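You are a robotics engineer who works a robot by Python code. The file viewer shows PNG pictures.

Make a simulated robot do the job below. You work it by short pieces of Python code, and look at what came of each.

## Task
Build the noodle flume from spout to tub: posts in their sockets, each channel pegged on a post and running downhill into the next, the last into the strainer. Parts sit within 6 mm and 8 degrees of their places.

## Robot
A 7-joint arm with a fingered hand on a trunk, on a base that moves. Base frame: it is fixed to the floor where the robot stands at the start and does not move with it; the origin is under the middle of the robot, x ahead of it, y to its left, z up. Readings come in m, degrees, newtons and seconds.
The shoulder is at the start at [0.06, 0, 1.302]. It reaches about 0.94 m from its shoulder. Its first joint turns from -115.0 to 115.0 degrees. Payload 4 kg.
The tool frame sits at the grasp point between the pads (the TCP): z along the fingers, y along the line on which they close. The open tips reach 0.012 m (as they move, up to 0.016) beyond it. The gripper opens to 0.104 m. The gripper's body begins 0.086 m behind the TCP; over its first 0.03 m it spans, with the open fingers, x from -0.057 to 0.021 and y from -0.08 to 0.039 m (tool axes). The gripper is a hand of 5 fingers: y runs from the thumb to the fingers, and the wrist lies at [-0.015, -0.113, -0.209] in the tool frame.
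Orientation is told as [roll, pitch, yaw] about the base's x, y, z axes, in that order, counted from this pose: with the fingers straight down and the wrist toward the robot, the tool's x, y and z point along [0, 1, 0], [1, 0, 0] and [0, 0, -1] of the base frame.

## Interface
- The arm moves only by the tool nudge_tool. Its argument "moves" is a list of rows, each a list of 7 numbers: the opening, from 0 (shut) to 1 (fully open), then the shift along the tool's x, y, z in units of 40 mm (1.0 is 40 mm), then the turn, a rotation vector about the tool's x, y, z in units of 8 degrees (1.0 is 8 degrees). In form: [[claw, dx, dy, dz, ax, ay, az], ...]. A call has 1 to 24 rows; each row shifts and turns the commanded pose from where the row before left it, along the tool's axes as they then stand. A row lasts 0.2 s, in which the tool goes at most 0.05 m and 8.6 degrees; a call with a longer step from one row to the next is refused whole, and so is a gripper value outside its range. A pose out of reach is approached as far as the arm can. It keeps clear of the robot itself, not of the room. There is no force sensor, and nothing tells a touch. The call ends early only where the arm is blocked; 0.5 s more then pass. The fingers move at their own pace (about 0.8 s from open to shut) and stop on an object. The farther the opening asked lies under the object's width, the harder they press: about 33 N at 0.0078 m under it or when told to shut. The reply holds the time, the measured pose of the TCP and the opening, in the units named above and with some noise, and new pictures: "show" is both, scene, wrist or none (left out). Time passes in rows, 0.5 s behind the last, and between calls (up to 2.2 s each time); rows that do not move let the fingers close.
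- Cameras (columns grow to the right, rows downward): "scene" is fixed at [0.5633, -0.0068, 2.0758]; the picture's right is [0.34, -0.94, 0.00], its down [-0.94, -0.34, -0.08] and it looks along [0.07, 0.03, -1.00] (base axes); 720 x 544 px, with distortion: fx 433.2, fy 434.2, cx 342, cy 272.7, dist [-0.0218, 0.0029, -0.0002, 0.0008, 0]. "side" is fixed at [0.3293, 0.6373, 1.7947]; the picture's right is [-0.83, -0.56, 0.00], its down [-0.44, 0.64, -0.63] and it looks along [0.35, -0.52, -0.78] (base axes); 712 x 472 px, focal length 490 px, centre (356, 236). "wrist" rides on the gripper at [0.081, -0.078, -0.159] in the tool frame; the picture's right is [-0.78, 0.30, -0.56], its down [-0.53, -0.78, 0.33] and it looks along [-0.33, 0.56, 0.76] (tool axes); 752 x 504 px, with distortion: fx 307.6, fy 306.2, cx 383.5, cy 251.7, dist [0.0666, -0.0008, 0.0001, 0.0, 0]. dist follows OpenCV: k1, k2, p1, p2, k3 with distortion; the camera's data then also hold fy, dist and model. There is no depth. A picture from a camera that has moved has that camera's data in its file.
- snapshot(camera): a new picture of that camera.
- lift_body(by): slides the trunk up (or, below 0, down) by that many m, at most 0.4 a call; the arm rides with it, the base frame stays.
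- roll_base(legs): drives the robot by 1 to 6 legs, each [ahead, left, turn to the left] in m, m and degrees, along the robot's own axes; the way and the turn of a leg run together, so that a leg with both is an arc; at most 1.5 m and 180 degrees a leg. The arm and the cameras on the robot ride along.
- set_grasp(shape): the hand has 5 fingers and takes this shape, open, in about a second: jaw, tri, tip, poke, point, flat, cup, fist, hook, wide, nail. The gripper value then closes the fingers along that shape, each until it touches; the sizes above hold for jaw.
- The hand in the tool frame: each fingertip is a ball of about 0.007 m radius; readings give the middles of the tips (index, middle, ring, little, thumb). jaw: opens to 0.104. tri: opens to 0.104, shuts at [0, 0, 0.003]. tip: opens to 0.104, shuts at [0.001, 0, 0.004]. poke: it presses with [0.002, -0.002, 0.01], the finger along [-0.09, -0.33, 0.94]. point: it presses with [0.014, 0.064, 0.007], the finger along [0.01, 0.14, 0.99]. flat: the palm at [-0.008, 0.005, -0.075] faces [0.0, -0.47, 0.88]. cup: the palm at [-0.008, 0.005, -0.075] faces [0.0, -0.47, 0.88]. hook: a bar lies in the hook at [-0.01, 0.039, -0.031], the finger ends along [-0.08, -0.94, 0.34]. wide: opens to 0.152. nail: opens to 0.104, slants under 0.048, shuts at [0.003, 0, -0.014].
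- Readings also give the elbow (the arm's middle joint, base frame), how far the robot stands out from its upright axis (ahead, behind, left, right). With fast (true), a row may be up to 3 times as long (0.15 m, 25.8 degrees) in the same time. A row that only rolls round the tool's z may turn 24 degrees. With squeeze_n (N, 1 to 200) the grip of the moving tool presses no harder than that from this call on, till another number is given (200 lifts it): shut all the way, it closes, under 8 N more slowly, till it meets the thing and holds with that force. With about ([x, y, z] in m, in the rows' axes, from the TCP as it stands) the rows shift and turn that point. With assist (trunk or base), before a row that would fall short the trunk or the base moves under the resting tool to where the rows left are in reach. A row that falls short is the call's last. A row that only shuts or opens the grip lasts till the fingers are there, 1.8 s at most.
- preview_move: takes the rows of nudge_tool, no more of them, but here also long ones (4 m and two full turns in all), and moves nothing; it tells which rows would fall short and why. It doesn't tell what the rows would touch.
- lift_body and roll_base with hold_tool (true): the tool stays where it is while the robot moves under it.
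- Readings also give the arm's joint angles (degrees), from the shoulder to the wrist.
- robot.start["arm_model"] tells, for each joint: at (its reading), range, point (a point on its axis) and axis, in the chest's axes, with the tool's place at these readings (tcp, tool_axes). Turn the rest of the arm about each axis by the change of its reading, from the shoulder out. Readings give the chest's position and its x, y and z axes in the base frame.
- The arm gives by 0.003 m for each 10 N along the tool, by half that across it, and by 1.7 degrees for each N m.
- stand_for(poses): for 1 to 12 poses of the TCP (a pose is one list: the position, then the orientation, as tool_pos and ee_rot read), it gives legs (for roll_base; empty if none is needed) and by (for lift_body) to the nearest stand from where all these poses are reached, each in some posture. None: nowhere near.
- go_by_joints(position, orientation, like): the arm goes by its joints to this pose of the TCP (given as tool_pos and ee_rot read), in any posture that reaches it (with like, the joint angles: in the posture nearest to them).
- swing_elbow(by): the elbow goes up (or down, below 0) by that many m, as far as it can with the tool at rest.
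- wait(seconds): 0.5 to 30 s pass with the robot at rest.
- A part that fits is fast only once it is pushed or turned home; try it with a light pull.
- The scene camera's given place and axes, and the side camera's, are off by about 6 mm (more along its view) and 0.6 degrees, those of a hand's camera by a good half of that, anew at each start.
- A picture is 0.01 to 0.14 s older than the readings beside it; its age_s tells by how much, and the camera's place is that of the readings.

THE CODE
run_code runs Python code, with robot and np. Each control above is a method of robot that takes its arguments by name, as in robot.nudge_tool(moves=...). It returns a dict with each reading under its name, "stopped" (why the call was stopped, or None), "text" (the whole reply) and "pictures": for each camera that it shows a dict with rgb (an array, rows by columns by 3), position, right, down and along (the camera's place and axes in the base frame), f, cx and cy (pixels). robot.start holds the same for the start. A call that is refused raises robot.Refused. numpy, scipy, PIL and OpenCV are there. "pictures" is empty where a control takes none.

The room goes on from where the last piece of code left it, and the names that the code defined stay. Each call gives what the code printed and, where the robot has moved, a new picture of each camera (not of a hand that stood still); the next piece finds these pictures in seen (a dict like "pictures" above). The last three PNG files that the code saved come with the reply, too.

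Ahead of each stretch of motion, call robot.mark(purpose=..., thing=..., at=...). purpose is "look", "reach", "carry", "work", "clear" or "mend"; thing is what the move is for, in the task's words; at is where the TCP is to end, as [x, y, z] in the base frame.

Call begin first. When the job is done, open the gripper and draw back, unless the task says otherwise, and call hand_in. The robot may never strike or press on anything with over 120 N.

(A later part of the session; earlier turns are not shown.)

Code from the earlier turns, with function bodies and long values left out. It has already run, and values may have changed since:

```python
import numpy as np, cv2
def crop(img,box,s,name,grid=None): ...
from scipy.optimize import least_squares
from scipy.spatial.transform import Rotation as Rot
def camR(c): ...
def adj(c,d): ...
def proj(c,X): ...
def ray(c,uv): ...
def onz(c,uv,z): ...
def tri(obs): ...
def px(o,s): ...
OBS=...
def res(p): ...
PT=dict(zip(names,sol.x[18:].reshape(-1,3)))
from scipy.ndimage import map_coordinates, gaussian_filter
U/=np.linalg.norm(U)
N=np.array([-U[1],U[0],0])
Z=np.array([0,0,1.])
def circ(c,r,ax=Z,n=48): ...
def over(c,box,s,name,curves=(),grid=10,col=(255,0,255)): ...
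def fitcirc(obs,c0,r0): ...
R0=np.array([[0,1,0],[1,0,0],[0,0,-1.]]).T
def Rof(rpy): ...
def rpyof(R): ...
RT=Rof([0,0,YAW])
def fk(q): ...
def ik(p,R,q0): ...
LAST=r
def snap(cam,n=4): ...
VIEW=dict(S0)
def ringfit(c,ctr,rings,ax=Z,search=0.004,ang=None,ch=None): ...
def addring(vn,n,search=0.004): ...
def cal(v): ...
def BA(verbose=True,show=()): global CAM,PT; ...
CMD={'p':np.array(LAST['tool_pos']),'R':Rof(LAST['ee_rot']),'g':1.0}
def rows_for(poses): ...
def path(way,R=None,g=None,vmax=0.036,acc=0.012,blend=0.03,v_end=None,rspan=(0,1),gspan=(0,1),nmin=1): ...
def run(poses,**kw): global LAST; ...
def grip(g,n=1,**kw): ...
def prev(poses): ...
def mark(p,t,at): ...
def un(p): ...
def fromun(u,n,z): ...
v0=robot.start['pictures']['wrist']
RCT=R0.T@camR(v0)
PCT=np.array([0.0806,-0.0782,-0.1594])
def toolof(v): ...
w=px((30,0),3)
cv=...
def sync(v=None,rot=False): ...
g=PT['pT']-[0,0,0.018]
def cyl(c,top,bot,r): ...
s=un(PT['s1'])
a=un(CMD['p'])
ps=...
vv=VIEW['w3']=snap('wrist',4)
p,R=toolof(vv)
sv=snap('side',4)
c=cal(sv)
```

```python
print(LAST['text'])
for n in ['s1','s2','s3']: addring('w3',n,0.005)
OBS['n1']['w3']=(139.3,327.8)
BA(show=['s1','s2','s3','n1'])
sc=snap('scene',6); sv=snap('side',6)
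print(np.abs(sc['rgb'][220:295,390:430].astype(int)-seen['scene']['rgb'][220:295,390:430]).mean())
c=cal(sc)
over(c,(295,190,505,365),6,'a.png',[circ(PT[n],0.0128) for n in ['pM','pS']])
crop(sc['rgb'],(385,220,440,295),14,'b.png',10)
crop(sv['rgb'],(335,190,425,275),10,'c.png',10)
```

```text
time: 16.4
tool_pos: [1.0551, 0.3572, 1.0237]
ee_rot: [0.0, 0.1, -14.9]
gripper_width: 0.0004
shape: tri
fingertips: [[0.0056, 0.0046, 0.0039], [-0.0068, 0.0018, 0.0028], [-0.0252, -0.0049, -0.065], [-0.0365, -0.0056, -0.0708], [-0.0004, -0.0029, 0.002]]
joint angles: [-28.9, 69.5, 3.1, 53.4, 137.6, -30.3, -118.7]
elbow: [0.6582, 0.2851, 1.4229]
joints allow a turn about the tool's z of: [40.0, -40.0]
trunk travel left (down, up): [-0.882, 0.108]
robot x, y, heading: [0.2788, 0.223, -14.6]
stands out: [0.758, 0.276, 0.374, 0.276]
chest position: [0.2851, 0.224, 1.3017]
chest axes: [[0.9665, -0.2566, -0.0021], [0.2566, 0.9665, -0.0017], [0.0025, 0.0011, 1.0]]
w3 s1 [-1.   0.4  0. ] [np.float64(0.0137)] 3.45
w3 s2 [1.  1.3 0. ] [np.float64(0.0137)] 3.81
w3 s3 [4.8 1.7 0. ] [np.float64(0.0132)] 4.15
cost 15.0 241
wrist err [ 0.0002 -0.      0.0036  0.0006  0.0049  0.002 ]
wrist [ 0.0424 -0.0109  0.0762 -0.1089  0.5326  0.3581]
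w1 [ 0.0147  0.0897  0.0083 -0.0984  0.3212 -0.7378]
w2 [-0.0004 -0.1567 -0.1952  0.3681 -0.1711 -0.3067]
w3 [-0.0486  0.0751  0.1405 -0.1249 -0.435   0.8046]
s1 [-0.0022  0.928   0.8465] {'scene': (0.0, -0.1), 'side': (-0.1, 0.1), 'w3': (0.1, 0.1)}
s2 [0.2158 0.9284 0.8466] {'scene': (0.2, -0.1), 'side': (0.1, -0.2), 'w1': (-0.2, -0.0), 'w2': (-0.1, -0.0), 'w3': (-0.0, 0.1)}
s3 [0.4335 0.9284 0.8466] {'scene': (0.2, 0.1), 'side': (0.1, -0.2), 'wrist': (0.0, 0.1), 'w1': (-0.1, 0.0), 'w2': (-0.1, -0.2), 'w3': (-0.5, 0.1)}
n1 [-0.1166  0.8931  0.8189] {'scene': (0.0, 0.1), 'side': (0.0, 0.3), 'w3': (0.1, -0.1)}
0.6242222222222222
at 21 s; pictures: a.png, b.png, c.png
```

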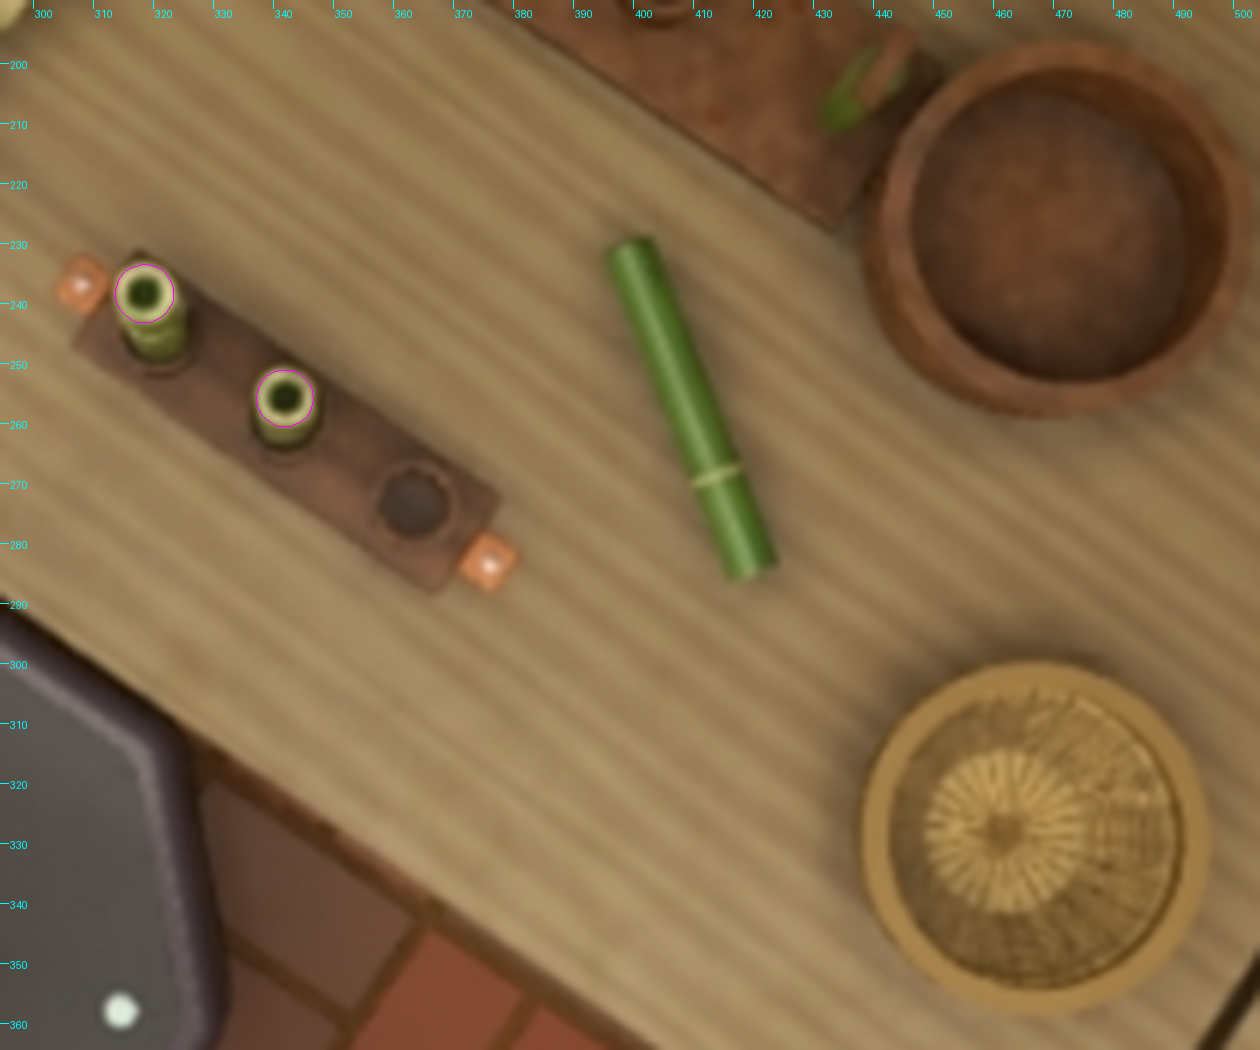

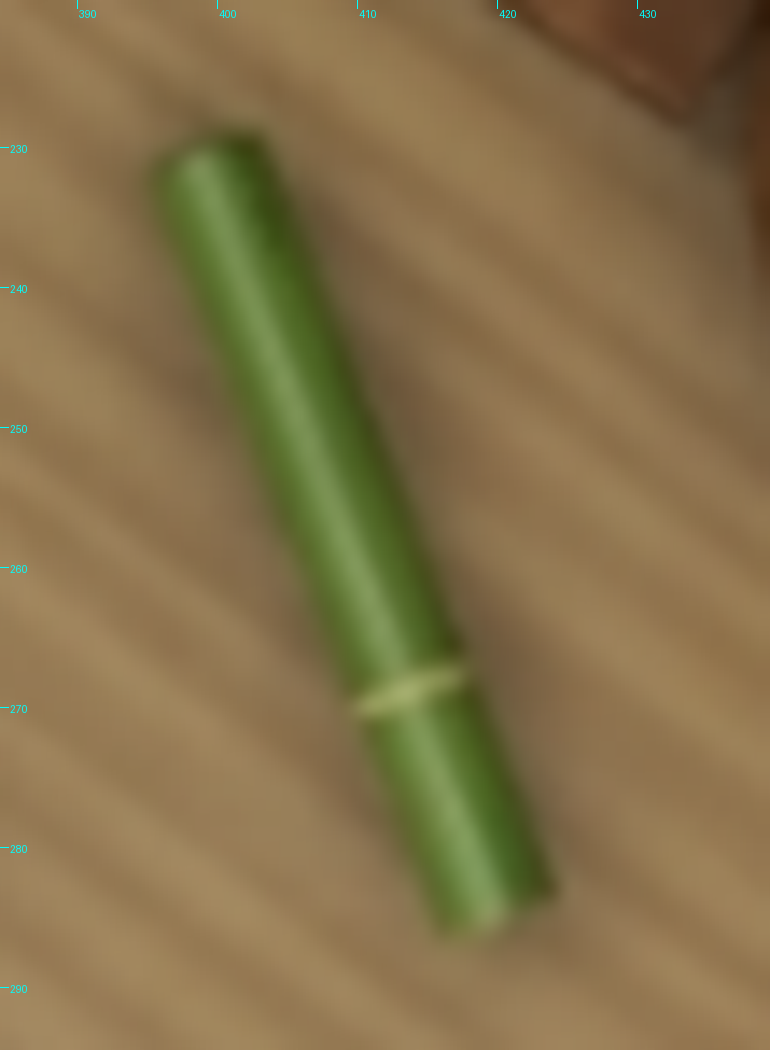

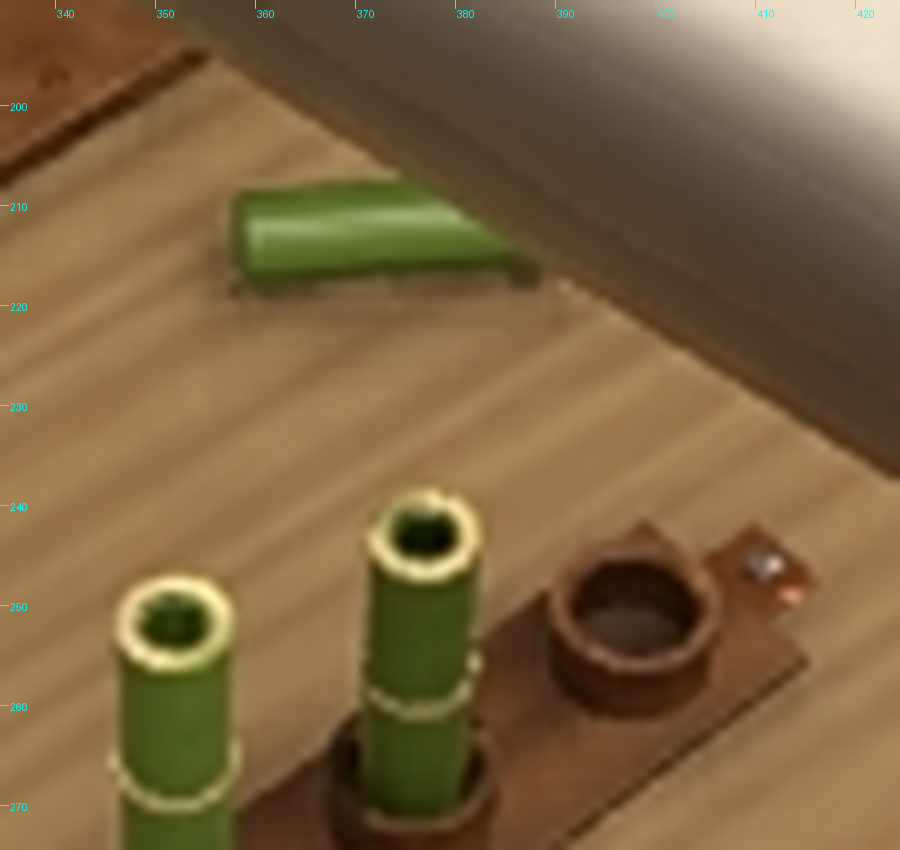

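```python
b=px((385,220),14); c=cal(sc)
ZT=0.8058
bot=onz(c,b(205,148),ZT+0.0126); top=onz(c,b(497,915),ZT+0.0126); ring=onz(c,b(411,691),ZT+0.0126)
print(un(bot),un(top),np.linalg.norm(top-bot),np.linalg.norm(top-ring))
print('tri bottom',un(tri([(c,b(205,148)),(cal(sv),px((335,190),10)(240,237))])))
ax=(top-bot)/np.linalg.norm(top-bot)
def frame(x,z):
    x=np.array(x,float)/np.linalg.norm(x); z=np.array(z,float); z=z-x*(x@z); z/=np.linalg.norm(z); return np.stack([x,np.cross(z,x),z],1)
RP=frame(ax,-Z); print(rpyof(RP))
gp=bot+ax*0.115; print(un(gp))
def chest():
    return np.array(LAST['chest position']),np.array(LAST['chest axes']).T
def simik(poses,q0=None):
    B,Rb=chest(); q=np.array(LAST['joint angles']) if q0 is None else q0; out=[]
    for p,R,_ in poses:
        q,e=ik(Rb.T@(p-B),Rb.T@R,q); out.append((q,e))
    return out
def showik(poses,step=3,q0=None):
    B,Rb=chest(); o=simik(poses,q0)
    for i,(q,e) in enumerate(o):
        if i%step==0 or i==len(o)-1: pts=fk(q)[2]; print(i,q.round(0),round(e,1),'elbow',un(B+Rb@pts[3]).round(2),'wrist',un(B+Rb@pts[5]).round(2))
    return o[-1][0]
save=dict(CMD)
ps=path([fromun(0.3,0.80,1.08),gp+[0,0,0.14],gp+[0,0,0.06]],RP,0.6,blend=0.08,rspan=(0.08,0.92)); q=showik(ps); prev(ps); print(len(ps))
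for th in [30,50,70]:
    RS=frame(Z,N*np.cos(np.radians(th))-U*np.sin(np.radians(th)))
    CMD['p'],CMD['R']=gp,RP
    ps2=path([gp+[0,0,0.16],fromun(0.2,0.85,1.03),fromun(0,0.928,0.98)],RS,blend=0.08,rspan=(0.08,0.85)); print(th,len(ps2),np.degrees(Rot.from_matrix(RP.T@RS).magnitude())); showik(ps2,5,q)
CMD.update(save)
```

```text
[0.4926 0.8156 0.8184] [0.6331 0.7166 0.8184] 0.17187409901750647 0.04992771716744206
tri bottom [0.4928 0.8153 0.8185]
[  0.       0.     129.8745]
[0.5866 0.7494 0.8184]
0 [ -28.   68.    2.   56.  137.  -29. -118.] 0.0 elbow [0.17 0.56 1.43] wrist [0.02 0.81 1.23]
3 [ -22.   58.    2.   75.  133.  -16. -122.] 0.0 elbow [0.21 0.55 1.49] wrist [0.11 0.78 1.25]
6 [   7.   54.   28.   88.  125.  -10. -152.] 0.0 elbow [0.36 0.56 1.5 ] wrist [0.22 0.77 1.26]
9 [  44.   82.   78.   96.   90.  -40. -172.] 23.5 elbow [0.57 0.53 1.35] wrist [0.31 0.75 1.27]
12 [  21.   50.   15.   87.   38.   44. -109.] 0.0 elbow [0.42 0.53 1.53] wrist [0.42 0.78 1.28]
15 [  27.   58.   13.   76.   27.   62. -124.] 0.0 elbow [0.46 0.54 1.49] wrist [0.5  0.8  1.25]
18 [  29.   68.   11.   61.   16.   78. -140.] 0.0 elbow [0.48 0.56 1.43] wrist [0.57 0.82 1.22]
21 [  30.   78.    8.   45.    5.   91. -159.] 0.0 elbow [0.5  0.57 1.37] wrist [0.62 0.84 1.18]
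24 [  31.   92.    8.   28.   -4.   97. -172.] 0.0 elbow [0.5  0.58 1.29] wrist [0.64 0.85 1.12]
26 [  31.   97.   11.   22.   -7.   98. -172.] 0.0 elbow [0.5  0.58 1.26] wrist [0.64 0.85 1.09]
would fall short: row 10, 11, 12, 13, 14, 15, 16, 17, 18, 19, 20, 21, 22, 23, 24 (row 10: joint 7 at its end (1 is at the shoulder); short by 0.02 m and 5.0 degrees; another posture of the arm reaches the last pose; with assist the robot looks for a place from which the rows are in reach)
fingertips at the last pose, as now bent (base frame): [[0.728, -0.155, 0.929], [0.739, -0.148, 0.93], [0.758, -0.142, 0.998], [0.768, -0.135, 1.003], [0.737, -0.157, 0.931]]
27
30 33 162.52204563627495
0 [  30.  112.   92.    3.  -88.  104. -172.] 4.4 elbow [0.49 0.56 1.17] wrist [0.64 0.85 1.04]
5 [  53.  104.   89.   55.  -93.  106. -152.] 0.0 elbow [0.6  0.48 1.22] wrist [0.58 0.83 1.17]
10 [  53.   99.   85.   88. -109.   99. -140.] 0.0 elbow [0.6  0.49 1.25] wrist [0.39 0.77 1.21]
15 [  39.   96.   74.  101. -131.   97. -131.] 0.0 elbow [0.55 0.55 1.27] wrist [0.24 0.69 1.18]
20 [  21.   94.   60.  101. -153.   98. -128.] 0.0 elbow [0.45 0.6  1.28] wrist [0.15 0.64 1.11]
25 [  -2.   90.   35.   87. -164.   91. -120.] 0.0 elbow [0.31 0.63 1.3 ] wrist [0.11 0.64 1.02]
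30 [ -19.   97.   30.   61. -161.   81. -124.] 0.0 elbow [0.21 0.61 1.26] wrist [0.03 0.68 0.97]
32 [ -22.  100.   31.   55. -160.   79. -126.] 0.0 elbow [0.2  0.6  1.24] wrist [0.01 0.69 0.96]
50 35 176.5955435820168
0 [  30.  112.   92.    3.  -88.  104. -172.] 4.6 elbow [0.49 0.56 1.17] wrist [0.64 0.85 1.04]
5 [  54.  105.   91.   54.  -94.  106. -154.] 0.0 elbow [0.6  0.48 1.21] wrist [0.59 0.82 1.16]
10 [  58.  101.   87.   90. -109.   97. -146.] 0.0 elbow [0.62 0.46 1.24] wrist [0.43 0.75 1.22]
15 [  50.   99.   77.  107. -135.   89. -139.] 0.0 elbow [0.59 0.5  1.25] wrist [0.3  0.68 1.19]
20 [  38.   98.   64.  110. -164.   85. -135.] 0.0 elbow [0.54 0.55 1.25] wrist [0.22 0.62 1.12]
25 [ -10.   76.   12.   99. -164.   77.  -92.] 0.0 elbow [0.27 0.61 1.39] wrist [0.19 0.63 1.04]
30 [ -32.   88.  -10.   77. -161.   73.  -85.] 0.0 elbow [0.14 0.57 1.31] wrist [0.15 0.68 0.98]
34 [ -34.   93.   -8.   63. -156.   65.  -92.] 0.0 elbow [0.13 0.57 1.28] wrist [0.09 0.71 0.96]
70 34 169.27858171178937
0 [  30.  112.   92.    3.  -88.  104. -172.] 4.5 elbow [0.49 0.56 1.17] wrist [0.64 0.85 1.04]
5 [  32.   99.   12.   11.   -0.  115. -161.] 14.8 elbow [0.51 0.57 1.24] wrist [0.67 0.86 1.12]
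10 [  37.   97.   42.   23.   -0.  115. -120.] 40.8 elbow [0.54 0.55 1.26] wrist [0.65 0.85 1.12]
15 [ 29. 111.  70.   6.   3. 115. -84.] 0.0 elbow [0.48 0.56 1.18] wrist [0.6  0.86 1.04]
20 [ 48. 113.  71.  55.  14.  65. -69.] 0.0 elbow [0.57 0.49 1.17] wrist [0.5  0.79 1.  ]
25 [ 50. 130.  82.  77.  26.  21. -75.] 0.0 elbow [0.53 0.45 1.08] wrist [0.34 0.73 0.99]
30 [ 21. 150. 121.  70.  24.   4. -88.] 0.0 elbow [0.39 0.44 1.  ] wrist [0.2  0.73 0.98]
33 [  7. 148. 133.  61.  25.   6. -92.] 0.0 elbow [0.35 0.46 1.  ] wrist [0.16 0.75 0.96]
at 23 s; pictures: scene, wrist, side
```

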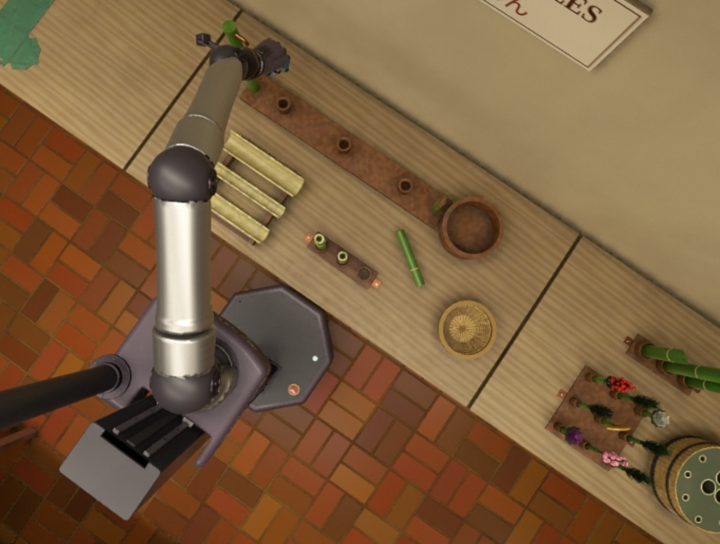

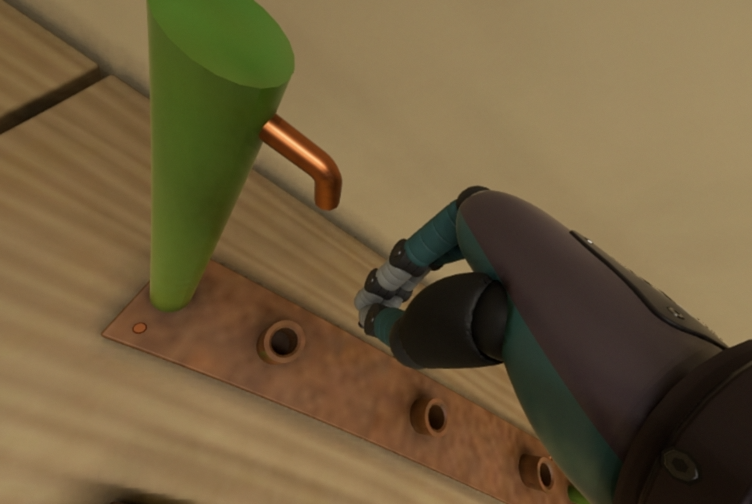

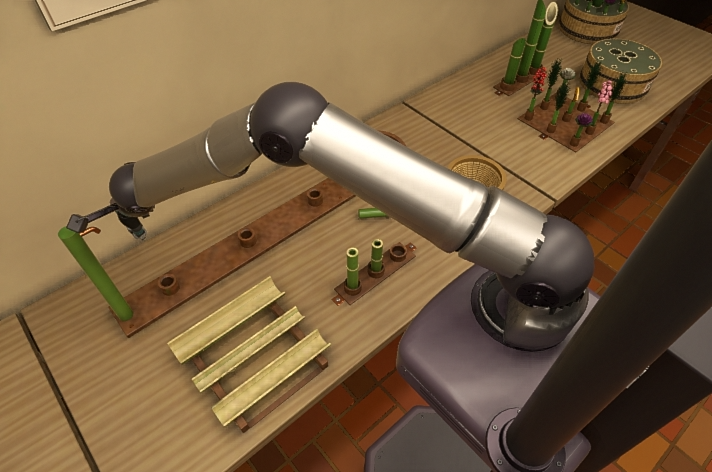

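```python
RP=frame(-ax,-Z); print(rpyof(RP))
gp=bot+ax*0.135; gp[2]=0.821; print(un(gp))
sync(VIEW['w3'])
save=dict(CMD)
ps=path([fromun(0.3,0.83,1.05),gp+[0,0,0.15],gp+[0,0,0.05]],RP,0.6,blend=0.08,rspan=(0.08,0.85),gspan=(0.05,0.5)); q=showik(ps); prev(ps); print(len(ps))
def sparse(ps,k): return ps[k-1:-1:k]+[ps[-1]]
for th in [20,35]:
    RS=frame(-Z,N*np.cos(np.radians(th))-U*np.sin(np.radians(th)))
    CMD['p'],CMD['R']=gp,RP
    ps2=path([gp+[0,0,0.2],fromun(0.2,0.88,1.06),fromun(0,0.928,1.0)],RS,blend=0.08,rspan=(0.12,0.9)); print(th,len(ps2),np.degrees(Rot.from_matrix(RP.T@RS).magnitude())); showik(ps2,4,q)
    CMD.update(save)
    prev(sparse(ps,4)+[(gp,RP,0.6)]+sparse(ps2,3)+[(fromun(0,0.928,0.953),RS,0)])
```

```text
[  0.       0.     -50.1255]
[0.6029 0.7379 0.821 ]
sync mm [-1.6 -1.   1.3] rot [ -0.23  -0.11 -14.8 ]
0 [ -28.   68.    2.   57.  137.  -29. -118.] 0.0 elbow [0.17 0.56 1.43] wrist [0.02 0.81 1.23]
3 [ -27.   59.   -5.   75.  135.  -18. -112.] 0.0 elbow [0.19 0.54 1.48] wrist [0.11 0.78 1.24]
6 [ -26.   52.  -14.   90.  134.   -9. -106.] 0.0 elbow [0.2  0.52 1.52] wrist [0.19 0.75 1.25]
9 [ -24.   49.  -23.  100.  135.   -0. -105.] 0.0 elbow [0.22 0.52 1.53] wrist [0.27 0.72 1.25]
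12 [ -20.   51.  -31.  106.  136.    9. -106.] 0.0 elbow [0.23 0.53 1.52] wrist [0.36 0.69 1.24]
15 [ -12.   56.  -35.  107.  137.   18. -107.] 0.0 elbow [0.27 0.56 1.5 ] wrist [0.44 0.67 1.21]
18 [  -1.   64.  -37.  103.  138.   24. -107.] 0.0 elbow [0.32 0.59 1.46] wrist [0.52 0.64 1.18]
21 [   2.   79.  -37.   95.  147.   30. -110.] 0.0 elbow [0.34 0.62 1.37] wrist [0.55 0.64 1.09]
22 [   2.   81.  -37.   94.  148.   30. -110.] 0.0 elbow [0.34 0.62 1.36] wrist [0.55 0.64 1.08]
every row is in reach
fingertips at the last pose, as now bent (base frame): [[0.723, -0.178, 0.866], [0.712, -0.184, 0.867], [0.694, -0.191, 0.935], [0.684, -0.198, 0.94], [0.714, -0.176, 0.868]]
23
20 31 155.57429066649607
0 [   2.   87.  -37.   89.  153.   31. -111.] 0.0 elbow [0.34 0.63 1.32] wrist [0.55 0.64 1.04]
4 [  -0.   72.  -40.  101.  145.   32. -112.] 0.0 elbow [0.33 0.61 1.41] wrist [0.55 0.63 1.14]
8 [ -16.   71.  -51.  116.  163.   55. -134.] 0.0 elbow [0.23 0.59 1.42] wrist [0.49 0.59 1.18]
12 [  -8.   61.  -33.  118.  164.   71. -172.] 38.3 elbow [0.29 0.58 1.47] wrist [0.45 0.58 1.16]
16 [ -26.   71.  -47.  113.  164.   83. -172.] 75.7 elbow [0.18 0.57 1.42] wrist [0.42 0.62 1.16]
20 [ -41.   80.  -60.  104.  164.   87. -172.] 109.0 elbow [0.1  0.54 1.36] wrist [0.36 0.69 1.18]
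24 [ -50.   92.  -74.   89.  164.   85. -172.] 141.9 elbow [0.06 0.5  1.29] wrist [0.27 0.76 1.19]
28 [ -53.   99.  -80.   71.  164.   73. -172.] 155.4 elbow [0.05 0.49 1.25] wrist [0.16 0.81 1.17]
30 [ -53.  100.  -80.   66.  164.   68. -172.] 153.6 elbow [0.05 0.49 1.24] wrist [0.14 0.82 1.16]
would fall short: row 11, 12, 13, 14, 15, 16, 17, 18, 19 (row 11: joint 5 at its end (1 is at the shoulder); short by 0.076 m and 19.0 degrees; another posture of the arm reaches the last pose; with assist the robot looks for a place from which the rows are in reach)
fingertips at the last pose, as now bent (base frame): [[1.058, 0.36, 0.946], [1.057, 0.358, 0.959], [0.99, 0.345, 0.977], [0.985, 0.343, 0.989], [1.057, 0.353, 0.952]]
35 33 166.02353807966767
0 [   2.   87.  -37.   89.  153.   31. -111.] 0.0 elbow [0.34 0.63 1.32] wrist [0.55 0.64 1.04]
4 [   1.   72.  -39.  100.  144.   31. -111.] 0.0 elbow [0.33 0.61 1.41] wrist [0.55 0.63 1.13]
8 [ -11.   70.  -50.  115.  160.   57. -133.] 0.0 elbow [0.26 0.6  1.42] wrist [0.51 0.58 1.18]
12 [  -2.   63.  -29.  118.  164.   75. -172.] 16.0 elbow [0.32 0.59 1.46] wrist [0.47 0.57 1.15]
16 [ -17.   73.  -42.  112.  164.   93. -172.] 50.4 elbow [0.23 0.6  1.4 ] wrist [0.45 0.61 1.13]
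20 [ -30.   82.  -54.  102.  164.  100. -172.] 87.2 elbow [0.15 0.58 1.35] wrist [0.42 0.68 1.14]
24 [ -37.   90.  -67.   86.  164.  101. -172.] 125.1 elbow [0.11 0.55 1.3 ] wrist [0.36 0.77 1.16]
28 [ -37.   99.  -81.   61.  164.   95. -172.] 162.7 elbow [0.12 0.55 1.25] wrist [0.26 0.86 1.17]
32 [ -35.  101.  -80.   43.  164.   81. -172.] 157.3 elbow [0.13 0.56 1.23] wrist [0.18 0.89 1.14]
would fall short: row 11, 12, 13, 14, 15, 16, 17, 18, 19 (row 11: joint 5, 7 at its end (1 is at the shoulder); short by 0.02 m and 5.0 degrees; another posture of the arm reaches the last pose; with assist the robot looks for a place from which the rows are in reach)
fingertips at the last pose, as now bent (base frame): [[1.056, 0.361, 0.946], [1.056, 0.359, 0.959], [0.995, 0.329, 0.977], [0.99, 0.326, 0.989], [1.057, 0.354, 0.952]]
at 28 s; pictures: scene, wrist, side
```

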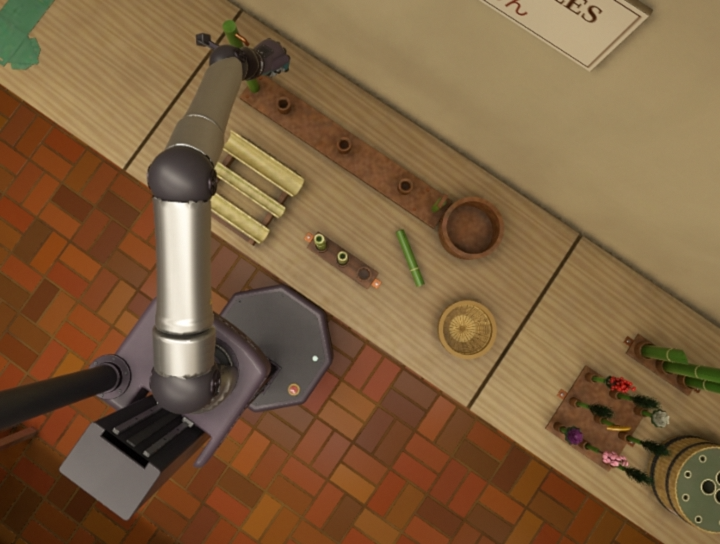

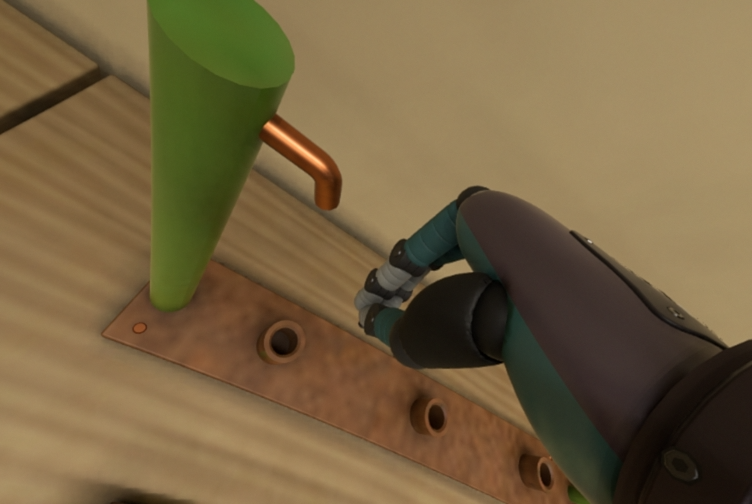

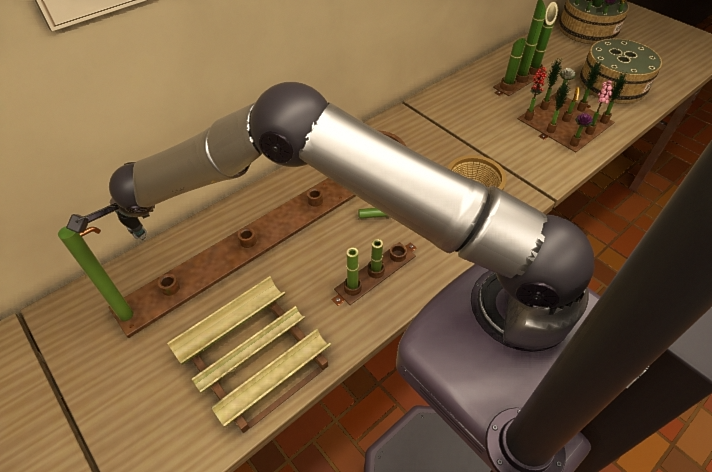

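```python
B,Rb=chest()
pre=gp+[0,0,0.13]
for q3 in [-30,-10,10,30]:
    q,e=ik(Rb.T@(pre-B),Rb.T@RP,np.array([25,65,q3,100,-30,-25,70.])); print(q.round(0),e)
qpre,e=ik(Rb.T@(pre-B),Rb.T@RP,np.array([20,65,-10,100,-30,-25,70.]))
def handpts(p,R):
    return {'tcp':p,'cam':p+R@PCT,'wrist':p+R@[-0.015,-0.113,-0.209],'foot':p+R@[0.135,0,0.003]}
for th in [15,30]:
    RS=frame(-Z,N*np.cos(np.radians(th))-U*np.sin(np.radians(th)))
    CMD['p'],CMD['R']=gp,RP
    ps2=path([gp+[0,0,0.24],fromun(0.2,0.88,1.08),fromun(0,0.928,1.0)],RS,blend=0.1,rspan=(0.12,0.9)); print(th,len(ps2)); showik(ps2,3,qpre)
    for p,R,_ in ps2[::3]: print({k:un(v).round(2).tolist() for k,v in handpts(p,R).items()})
    CMD.update(save)
qa=np.array(LAST['joint angles'])
for t in np.linspace(0,1,11):
    p,R,_=fk(qa+(qpre-qa)*t); print({k:un(v).round(2).tolist() for k,v in handpts(B+Rb@p,Rb@R).items() if k!='foot'})
```

```text
[  9.  63. -29. 101. -37. -22.  60.] 3.521029575908249e-05
[ 11.  62. -26. 101. -34. -21.  55.] 8.863528160967107e-05
[ 13.  61. -23. 101. -31. -20.  49.] 0.0001487417367581053
[ 15.  61. -20. 101. -28. -19.  45.] 0.00020890606241699087
15 30
0 [  9.  83. -28.  90. -22. -27.  53.] 0.0 elbow [0.38 0.62 1.35] wrist [0.55 0.64 1.04]
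3 [ 10.  69. -27.  98. -29. -24.  54.] 0.0 elbow [0.38 0.6  1.43] wrist [0.55 0.64 1.12]
6 [  1.  61. -37. 110. -25. -40.  41.] 0.0 elbow [0.33 0.58 1.47] wrist [0.53 0.6  1.18]
9 [-11.  59. -43. 120. -15. -55.  26.] 0.0 elbow [0.27 0.57 1.48] wrist [0.48 0.58 1.2 ]
12 [-23.  65. -42. 122.  -1. -70.  11.] 0.0 elbow [0.2  0.57 1.45] wrist [0.42 0.58 1.17]
15 [-32.  72. -41. 119.   7. -81.  -1.] 0.0 elbow [0.15 0.56 1.41] wrist [0.37 0.59 1.14]
18 [-39.  78. -42. 112.   9. -88. -13.] 0.0 elbow [0.11 0.54 1.37] wrist [0.33 0.62 1.11]
21 [-44.  85. -46. 101.   8. -91. -23.] 0.0 elbow [0.08 0.53 1.33] wrist [0.29 0.66 1.08]
24 [-47.  94. -51.  87.   5. -90. -33.] 0.0 elbow [0.07 0.52 1.28] wrist [0.26 0.71 1.06]
27 [-48.  99. -52.  73.   5. -81. -40.] 0.0 elbow [0.07 0.51 1.25] wrist [0.19 0.75 1.03]
29 [-49. 100. -51.  68.   6. -77. -41.] 0.0 elbow [0.07 0.5  1.24] wrist [0.16 0.76 1.02]
{'tcp': [0.6, 0.74, 0.83], 'cam': [0.49, 0.72, 0.99], 'wrist': [0.55, 0.64, 1.04], 'foot': [0.49, 0.82, 0.83]}
{'tcp': [0.6, 0.74, 0.91], 'cam': [0.49, 0.72, 1.07], 'wrist': [0.55, 0.64, 1.12], 'foot': [0.49, 0.82, 0.91]}
{'tcp': [0.6, 0.74, 1.0], 'cam': [0.47, 0.68, 1.13], 'wrist': [0.53, 0.6, 1.18], 'foot': [0.47, 0.79, 0.99]}
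{'tcp': [0.54, 0.76, 1.06], 'cam': [0.41, 0.65, 1.15], 'wrist': [0.48, 0.58, 1.2], 'foot': [0.41, 0.79, 1.02]}
{'tcp': [0.45, 0.79, 1.07], 'cam': [0.34, 0.64, 1.11], 'wrist': [0.42, 0.58, 1.17], 'foot': [0.33, 0.79, 1.0]}
{'tcp': [0.37, 0.82, 1.07], 'cam': [0.29, 0.64, 1.07], 'wrist': [0.37, 0.59, 1.14], 'foot': [0.27, 0.81, 0.98]}
{'tcp': [0.28, 0.85, 1.08], 'cam': [0.26, 0.66, 1.03], 'wrist': [0.33, 0.62, 1.11], 'foot': [0.21, 0.83, 0.97]}
{'tcp': [0.19, 0.88, 1.07], 'cam': [0.23, 0.7, 1.0], 'wrist': [0.29, 0.66, 1.09], 'foot': [0.15, 0.86, 0.94]}
{'tcp': [0.11, 0.9, 1.04], 'cam': [0.21, 0.75, 0.96], 'wrist': [0.26, 0.71, 1.06], 'foot': [0.1, 0.9, 0.91]}
{'tcp': [0.03, 0.92, 1.01], 'cam': [0.14, 0.79, 0.93], 'wrist': [0.19, 0.75, 1.03], 'foot': [0.03, 0.92, 0.88]}
30 32
0 [  9.  83. -28.  89. -22. -27.  53.] 0.0 elbow [0.38 0.62 1.35] wrist [0.55 0.64 1.04]
3 [ 10.  70. -27.  97. -29. -24.  54.] 0.0 elbow [0.38 0.6  1.42] wrist [0.55 0.64 1.12]
6 [  4.  62. -35. 109. -26. -40.  43.] 0.0 elbow [0.35 0.59 1.47] wrist [0.54 0.6  1.17]
9 [ -4.  58. -41. 118. -20. -58.  28.] 0.0 elbow [0.3  0.57 1.49] wrist [0.51 0.57 1.2 ]
12 [-13.  63. -39. 121. -10. -76.  13.] 0.0 elbow [0.26 0.58 1.46] wrist [0.45 0.57 1.17]
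15 [-20.  70. -37. 118.  -4. -89.   1.] 0.0 elbow [0.22 0.59 1.42] wrist [0.41 0.58 1.13]
18 [-26.  76. -38. 112.  -3. -98. -10.] 0.0 elbow [0.18 0.58 1.39] wrist [0.38 0.61 1.11]
21 [ -32.   82.  -41.  102.   -5. -102.  -20.] 0.0 elbow [0.14 0.57 1.35] wrist [0.36 0.66 1.08]
24 [ -36.   89.  -47.   88.   -8. -103.  -29.] 0.0 elbow [0.12 0.56 1.3 ] wrist [0.32 0.72 1.06]
27 [-37.  97. -53.  71. -12. -99. -38.] 0.0 elbow [0.12 0.56 1.26] wrist [0.28 0.79 1.05]
30 [-38. 100. -51.  60. -10. -88. -39.] 0.0 elbow [0.11 0.55 1.24] wrist [0.21 0.8  1.02]
31 [-38. 101. -51.  58. -10. -87. -39.] 0.0 elbow [0.11 0.55 1.24] wrist [0.2  0.8  1.02]
{'tcp': [0.6, 0.74, 0.83], 'cam': [0.49, 0.72, 0.99], 'wrist': [0.55, 0.64, 1.04], 'foot': [0.49, 0.82, 0.83]}
{'tcp': [0.6, 0.74, 0.91], 'cam': [0.49, 0.72, 1.07], 'wrist': [0.55, 0.64, 1.11], 'foot': [0.49, 0.82, 0.9]}
{'tcp': [0.6, 0.74, 0.99], 'cam': [0.47, 0.68, 1.13], 'wrist': [0.54, 0.6, 1.17], 'foot': [0.48, 0.79, 0.98]}
{'tcp': [0.55, 0.76, 1.06], 'cam': [0.43, 0.64, 1.15], 'wrist': [0.51, 0.57, 1.2], 'foot': [0.42, 0.78, 1.03]}
{'tcp': [0.48, 0.78, 1.07], 'cam': [0.37, 0.63, 1.12], 'wrist': [0.45, 0.57, 1.17], 'foot': [0.35, 0.78, 1.02]}
{'tcp': [0.4, 0.81, 1.07], 'cam': [0.33, 0.63, 1.07], 'wrist': [0.41, 0.58, 1.13], 'foot': [0.28, 0.79, 1.0]}
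{'tcp': [0.32, 0.84, 1.07], 'cam': [0.3, 0.65, 1.04], 'wrist': [0.38, 0.61, 1.11], 'foot': [0.23, 0.81, 0.98]}
{'tcp': [0.23, 0.87, 1.07], 'cam': [0.28, 0.69, 1.01], 'wrist': [0.35, 0.66, 1.09], 'foot': [0.18, 0.84, 0.96]}
{'tcp': [0.15, 0.89, 1.06], 'cam': [0.25, 0.74, 0.98], 'wrist': [0.32, 0.72, 1.06], 'foot': [0.13, 0.87, 0.93]}
{'tcp': [0.08, 0.91, 1.03], 'cam': [0.22, 0.81, 0.95], 'wrist': [0.28, 0.79, 1.05], 'foot': [0.08, 0.91, 0.9]}
{'tcp': [0.01, 0.93, 1.0], 'cam': [0.16, 0.83, 0.92], 'wrist': [0.21, 0.8, 1.02], 'foot': [0.01, 0.93, 0.87]}
{'tcp': [-0.0, 0.93, 1.02], 'cam': [-0.08, 0.85, 1.18], 'wrist': [0.01, 0.81, 1.23]}
{'tcp': [0.09, 0.96, 1.02], 'cam': [-0.01, 0.88, 1.16], 'wrist': [0.07, 0.83, 1.22]}
{'tcp': [0.17, 0.98, 1.02], 'cam': [0.05, 0.9, 1.15], 'wrist': [0.13, 0.83, 1.2]}
{'tcp': [0.25, 0.99, 1.03], 'cam': [0.12, 0.91, 1.14], 'wrist': [0.19, 0.83, 1.19]}
{'tcp': [0.32, 0.99, 1.03], 'cam': [0.19, 0.9, 1.13], 'wrist': [0.25, 0.82, 1.18]}
{'tcp': [0.38, 0.98, 1.02], 'cam': [0.25, 0.89, 1.13], 'wrist': [0.31, 0.81, 1.17]}
{'tcp': [0.44, 0.96, 1.02], 'cam': [0.3, 0.87, 1.12], 'wrist': [0.37, 0.79, 1.16]}
{'tcp': [0.49, 0.92, 1.0], 'cam': [0.36, 0.84, 1.12], 'wrist': [0.42, 0.76, 1.16]}
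{'tcp': [0.53, 0.87, 0.98], 'cam': [0.41, 0.8, 1.11], 'wrist': [0.47, 0.72, 1.16]}
{'tcp': [0.57, 0.81, 0.97], 'cam': [0.45, 0.76, 1.11], 'wrist': [0.51, 0.68, 1.16]}
{'tcp': [0.6, 0.74, 0.95], 'cam': [0.49, 0.72, 1.11], 'wrist': [0.55, 0.64, 1.16]}
at 28 s; pictures: none, as the robot has not moved
```

```python
mark('mend','tall post',gp)
run(path([fromun(0.2,0.85,1.06)],g=0.6,gspan=(0.0,0.8)))
pre=gp+[0,0,0.14]
r=robot.go_by_joints(position=[float(v) for v in pre],orientation=[0.,0.,float(rpyof(RP)[2])],like=[13,61,-23,101,-31,-20,49]); print(r['text']); LAST=r
CMD['p'],CMD['R']=pre,RP
vv=VIEW['w4']=snap('wrist',4); sync(vv)
c=cal(vv)
over(c,(100,100,500,420),3,'a.png',cyl(c,top,bot,0.0126)+[circ(PT['pS'],0.0128),circ(PT['s3'],0.0135)],grid=20)
```

```text
t 30.3 rows 9 un [0.2036 0.8501 1.0592] err mm [ 3.6  0.1 -0.8] rot [0.0, 0.1, -14.9] cmd [  0.    0.  -14.9] w 0.0617 q [-19.7, 46.9, -8.3, 94.8, 129.1, -4.4, -114.4]
time: 35.2
tool_pos: [0.7166, -0.1756, 0.9617]
ee_rot: [-0.1, -0.2, -50.1]
gripper_width: 0.062
shape: tri
fingertips: [[0.0092, 0.0386, 0.0043], [-0.009, 0.0381, 0.0042], [-0.0244, -0.007, -0.0552], [-0.0371, -0.0074, -0.0621], [0.0004, -0.0381, 0.0034]]
joint angles: [12.8, 59.6, -23.1, 102.0, -30.7, -19.2, 49.2]
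elbow: [0.6039, 0.0655, 1.4799]
trunk travel left (down, up): [-0.882, 0.108]
robot x, y, heading: [0.2788, 0.223, -14.6]
stands out: [0.58, 0.276, 0.276, 0.337]
chest position: [0.2831, 0.2203, 1.3025]
chest axes: [[0.9665, -0.2566, -0.0017], [0.2566, 0.9665, 0.0001], [0.0016, -0.0005, 1.0]]
sync mm [-0.2  2.2 -0.6] rot [ -0.26  -0.36 -49.92]
at 35 s; pictures: scene, wrist, side, a.png
```

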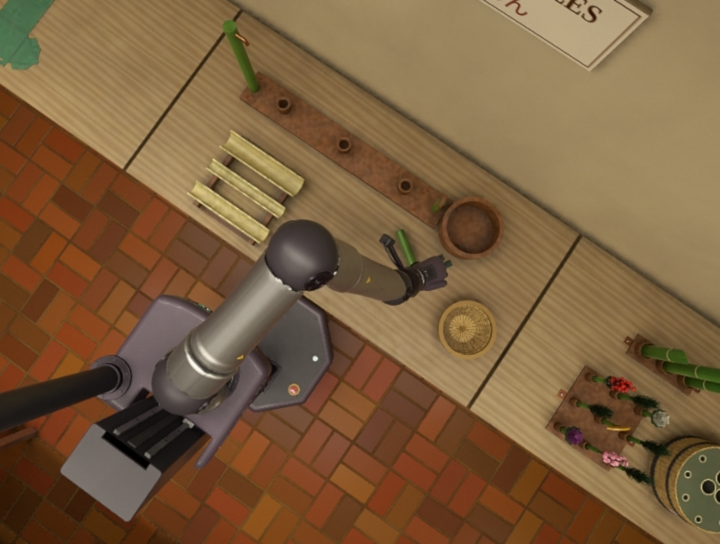

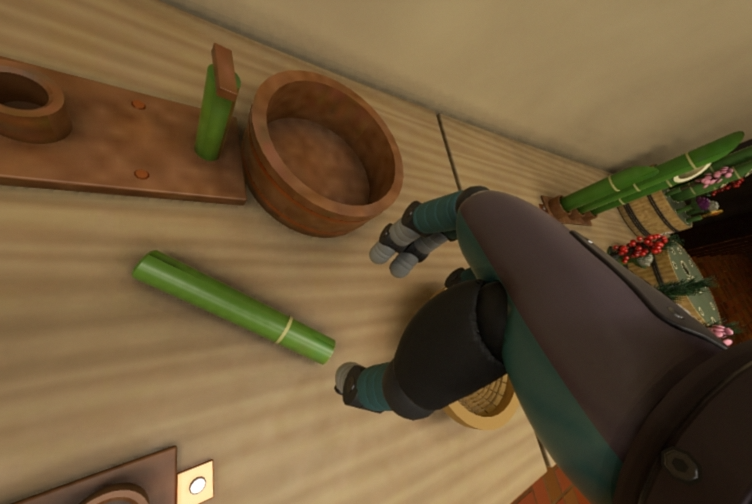

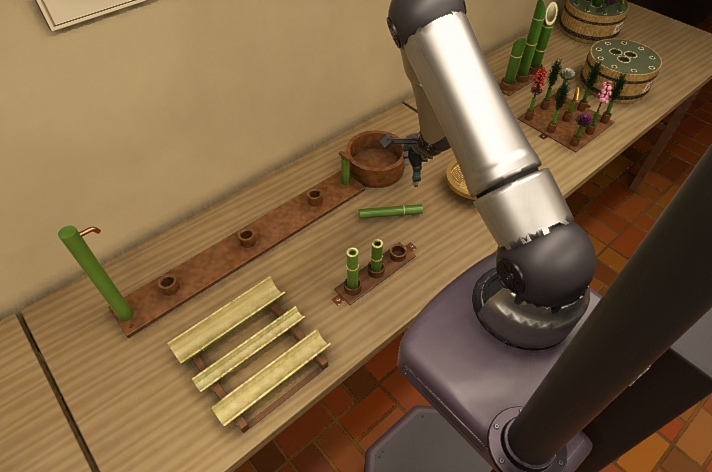

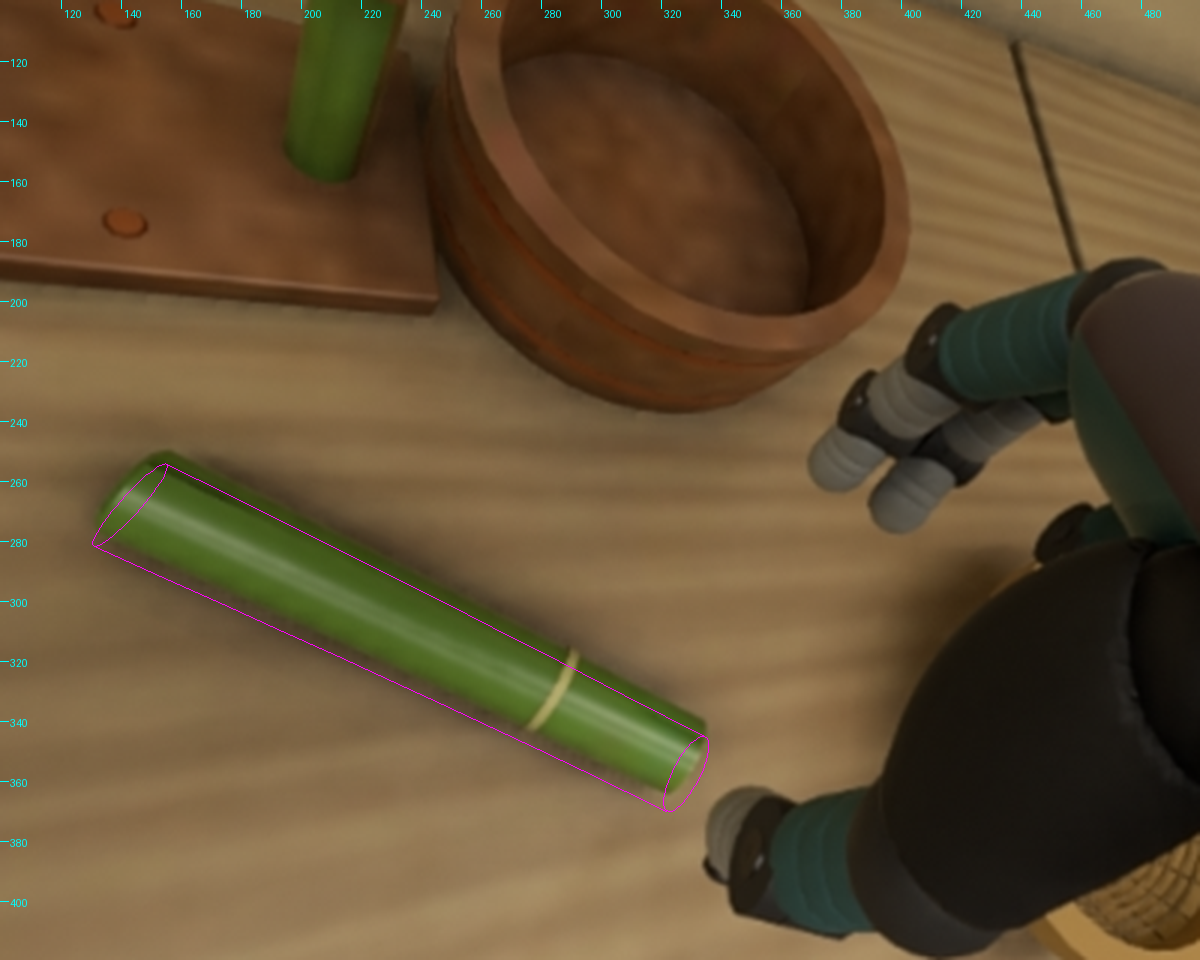

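```python
w=px((100,100),3)
OBS['n2']['w4']=w(125,222); OBS['n3']['w4']=w(117,14); OBS['railc']['w4']=w(437,296); OBS['scr2']['w4']=(198.3,485)
BA(show=['n2','n3','railc','scr2','s1','s2','s3','pM','pS'])
def green(c):
    g=c['rgb'].astype(float); return gaussian_filter((g[...,1]-g[...,0])/(g[...,1]+g[...,0]+20),0.6)
def sil_edges(c,top,bot,r,ts,span=7,img=None,minc=0.04):
    g=green(c) if img is None else img
    ax=(top-bot)/np.linalg.norm(top-bot); out=[]
    for t in ts:
        o=bot+(top-bot)*t; v=o-c['position']; v-=ax*(v@ax); d=np.linalg.norm(v); s=np.cross(ax,v)/d
        for sg in (1,-1):
            e=o+sg*r*s*np.sqrt(1-(r/d)**2)-v/d*r*r/d
            p=proj(c,e); tg=proj(c,e+ax*0.001)-p; tg/=np.linalg.norm(tg); nn=np.array([-tg[1],tg[0]])
            if nn@(p-proj(c,o))<0: nn=-nn
            k=np.arange(-span,span+0.01,0.1); q=p+np.outer(k,nn)
            if q.min()<1 or q[:,0].max()>g.shape[1]-2 or q[:,1].max()>g.shape[0]-2: continue
            pr=np.mean([map_coordinates(g,[q[:,1]+j*tg[1],q[:,0]+j*tg[0]],order=1) for j in (-1,0,1)],0)
            dd=pr[:-20]-pr[20:]; i=np.argmax(dd)
            if dd[i]>minc and 0<i<len(dd)-1 and pr[i]>0.0: out.append(q[i+10])
    return np.array(out)
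def fitcyl(views,top,bot,r=0.0126,fixr=False,prior=0.02,iters=2,span=7):
    for it in range(iters):
        E=[(c,sil_edges(c,top,bot,r,ts,span=(span if c['name']=='wrist' else 3) if it==0 else 2.5)) for c,ts in views]
        RS_=[(c,np.array([ray(c,uv) for uv in e])) for c,e in E if len(e)]
        ax=(top-bot)/np.linalg.norm(top-bot); a=np.cross(ax,[0.3,0.2,0.1]); a/=np.linalg.norm(a); b=np.cross(ax,a)
        def f(p):
            T=top+p[0]*a+p[1]*b; Bo=bot+p[2]*a+p[3]*b; A=(T-Bo)/np.linalg.norm(T-Bo); out=[]
            for c,D in RS_:
                n=np.cross(D,A); n/=np.linalg.norm(n,axis=1)[:,None]
                out.append((np.abs(n@(Bo-c['position']))-r-p[4])/(np.linalg.norm((T+Bo)/2-c['position'])/c['f']*0.4))
            return np.concatenate(out+[p[:4]/prior,[p[4]/(1e-5 if fixr else 0.001)]])
        s=least_squares(f,np.zeros(5),loss='soft_l1',x_scale=0.001); p=s.x
        top=top+p[0]*a+p[1]*b; bot=bot+p[2]*a+p[3]*b; r+=p[4]
    print('cyl',[len(e) for _,e in E],'rms',np.std(s.fun).round(2),'r',round(r,4),'top',un(top),'bot',un(bot))
    return top,bot,r,E
sc2=snap('scene',4); sv2=snap('side',4)
ts=np.linspace(0.06,0.95,25)
top,bot,rr,E=fitcyl([(cal(vv),ts),(cal(sv2),ts),(cal(sc2),ts[:12])],top,bot)
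print('older:'); _=fitcyl([(cal(sv),ts[:6]),(cal(sc),ts)],top,bot)
over(cal(vv),(120,235,350,385),5,'a.png',cyl(cal(vv),top,bot,rr))
over(cal(sv2),(345,190,435,235),12,'b.png',cyl(cal(sv2),top,bot,rr))
```

```text
cost 25.2 255
wrist err [0.0039 0.0019 0.0089 0.0013 0.0065 0.0008]
w1 [ 0.0295 -0.0544 -0.0127  0.706   0.4568 -0.42  ]
w2 [ 0.1049 -0.4295  0.0026  1.0329  0.2039 -0.073 ]
w3 [-0.0955  0.0579  0.1798  0.1474 -0.8031  0.772 ]
w4 [ 0.022   0.339  -0.1502 -1.1639 -0.1737 -0.097 ]
n2 [0.4989 0.8973 0.8166] {'scene': (0.1, 0.1), 'side': (-0.2, 0.2), 'wrist': (-0.3, -0.2), 'w1': (-0.2, -0.0), 'w2': (0.0, 0.1), 'w4': (0.2, -0.2)}
n3 [0.4988 0.9675 0.8166] {'scene': (-0.1, -0.0), 'side': (0.2, 0.1), 'wrist': (0.1, -0.4), 'w1': (0.2, 0.5), 'w2': (0.2, 0.2), 'w4': (-0.1, -0.3)}
railc [0.5776 0.8838 0.8143] {'scene': (-0.1, -0.4), 'side': (-0.1, -0.1), 'wrist': (0.5, -0.0), 'w1': (0.4, -0.6), 'w4': (-0.0, 1.0)}
scr2 [0.5321 0.6517 0.807 ] {'scene': (0.0, -0.0), 'side': (-0.1, -0.1), 'wrist': (0.1, 0.2), 'w1': (0.1, 0.0), 'w2': (0.1, -0.1), 'w4': (-0.0, 0.2)}
s1 [0.0037 0.9309 0.8444] {'scene': (-0.1, -0.1), 'side': (-0.1, 0.0), 'w3': (0.1, 0.1)}
s2 [0.2217 0.9316 0.8445] {'scene': (0.2, -0.1), 'side': (0.1, -0.3), 'w1': (-0.2, -0.1), 'w2': (-0.1, -0.1), 'w3': (0.0, 0.1)}
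s3 [0.4394 0.932  0.8446] {'scene': (0.2, 0.2), 'side': (0.1, -0.2), 'wrist': (0.1, 0.1), 'w1': (-0.1, 0.0), 'w2': (-0.1, -0.1), 'w3': (-0.7, 0.0)}
pM [0.335  0.6514 0.9501] {'scene': (0.1, -0.0), 'side': (0.1, 0.1), 'w1': (-0.0, 0.1), 'w2': (0.0, -0.1)}
pS [0.41   0.6513 0.9195] {'scene': (0.0, 0.0), 'side': (0.2, 0.0), 'wrist': (-0.0, 0.1), 'w1': (-0.1, -0.1), 'w2': (-0.0, -0.1)}
cyl [48, 49, 24] rms 0.5 r 0.0124 top [0.6369 0.722  0.8164] bot [0.4957 0.8201 0.8166]
older:
cyl [12, 50] rms 0.32 r 0.0121 top [0.6364 0.7214 0.8235] bot [0.4961 0.8205 0.8151]
at 35 s; pictures: a.png, b.png
```

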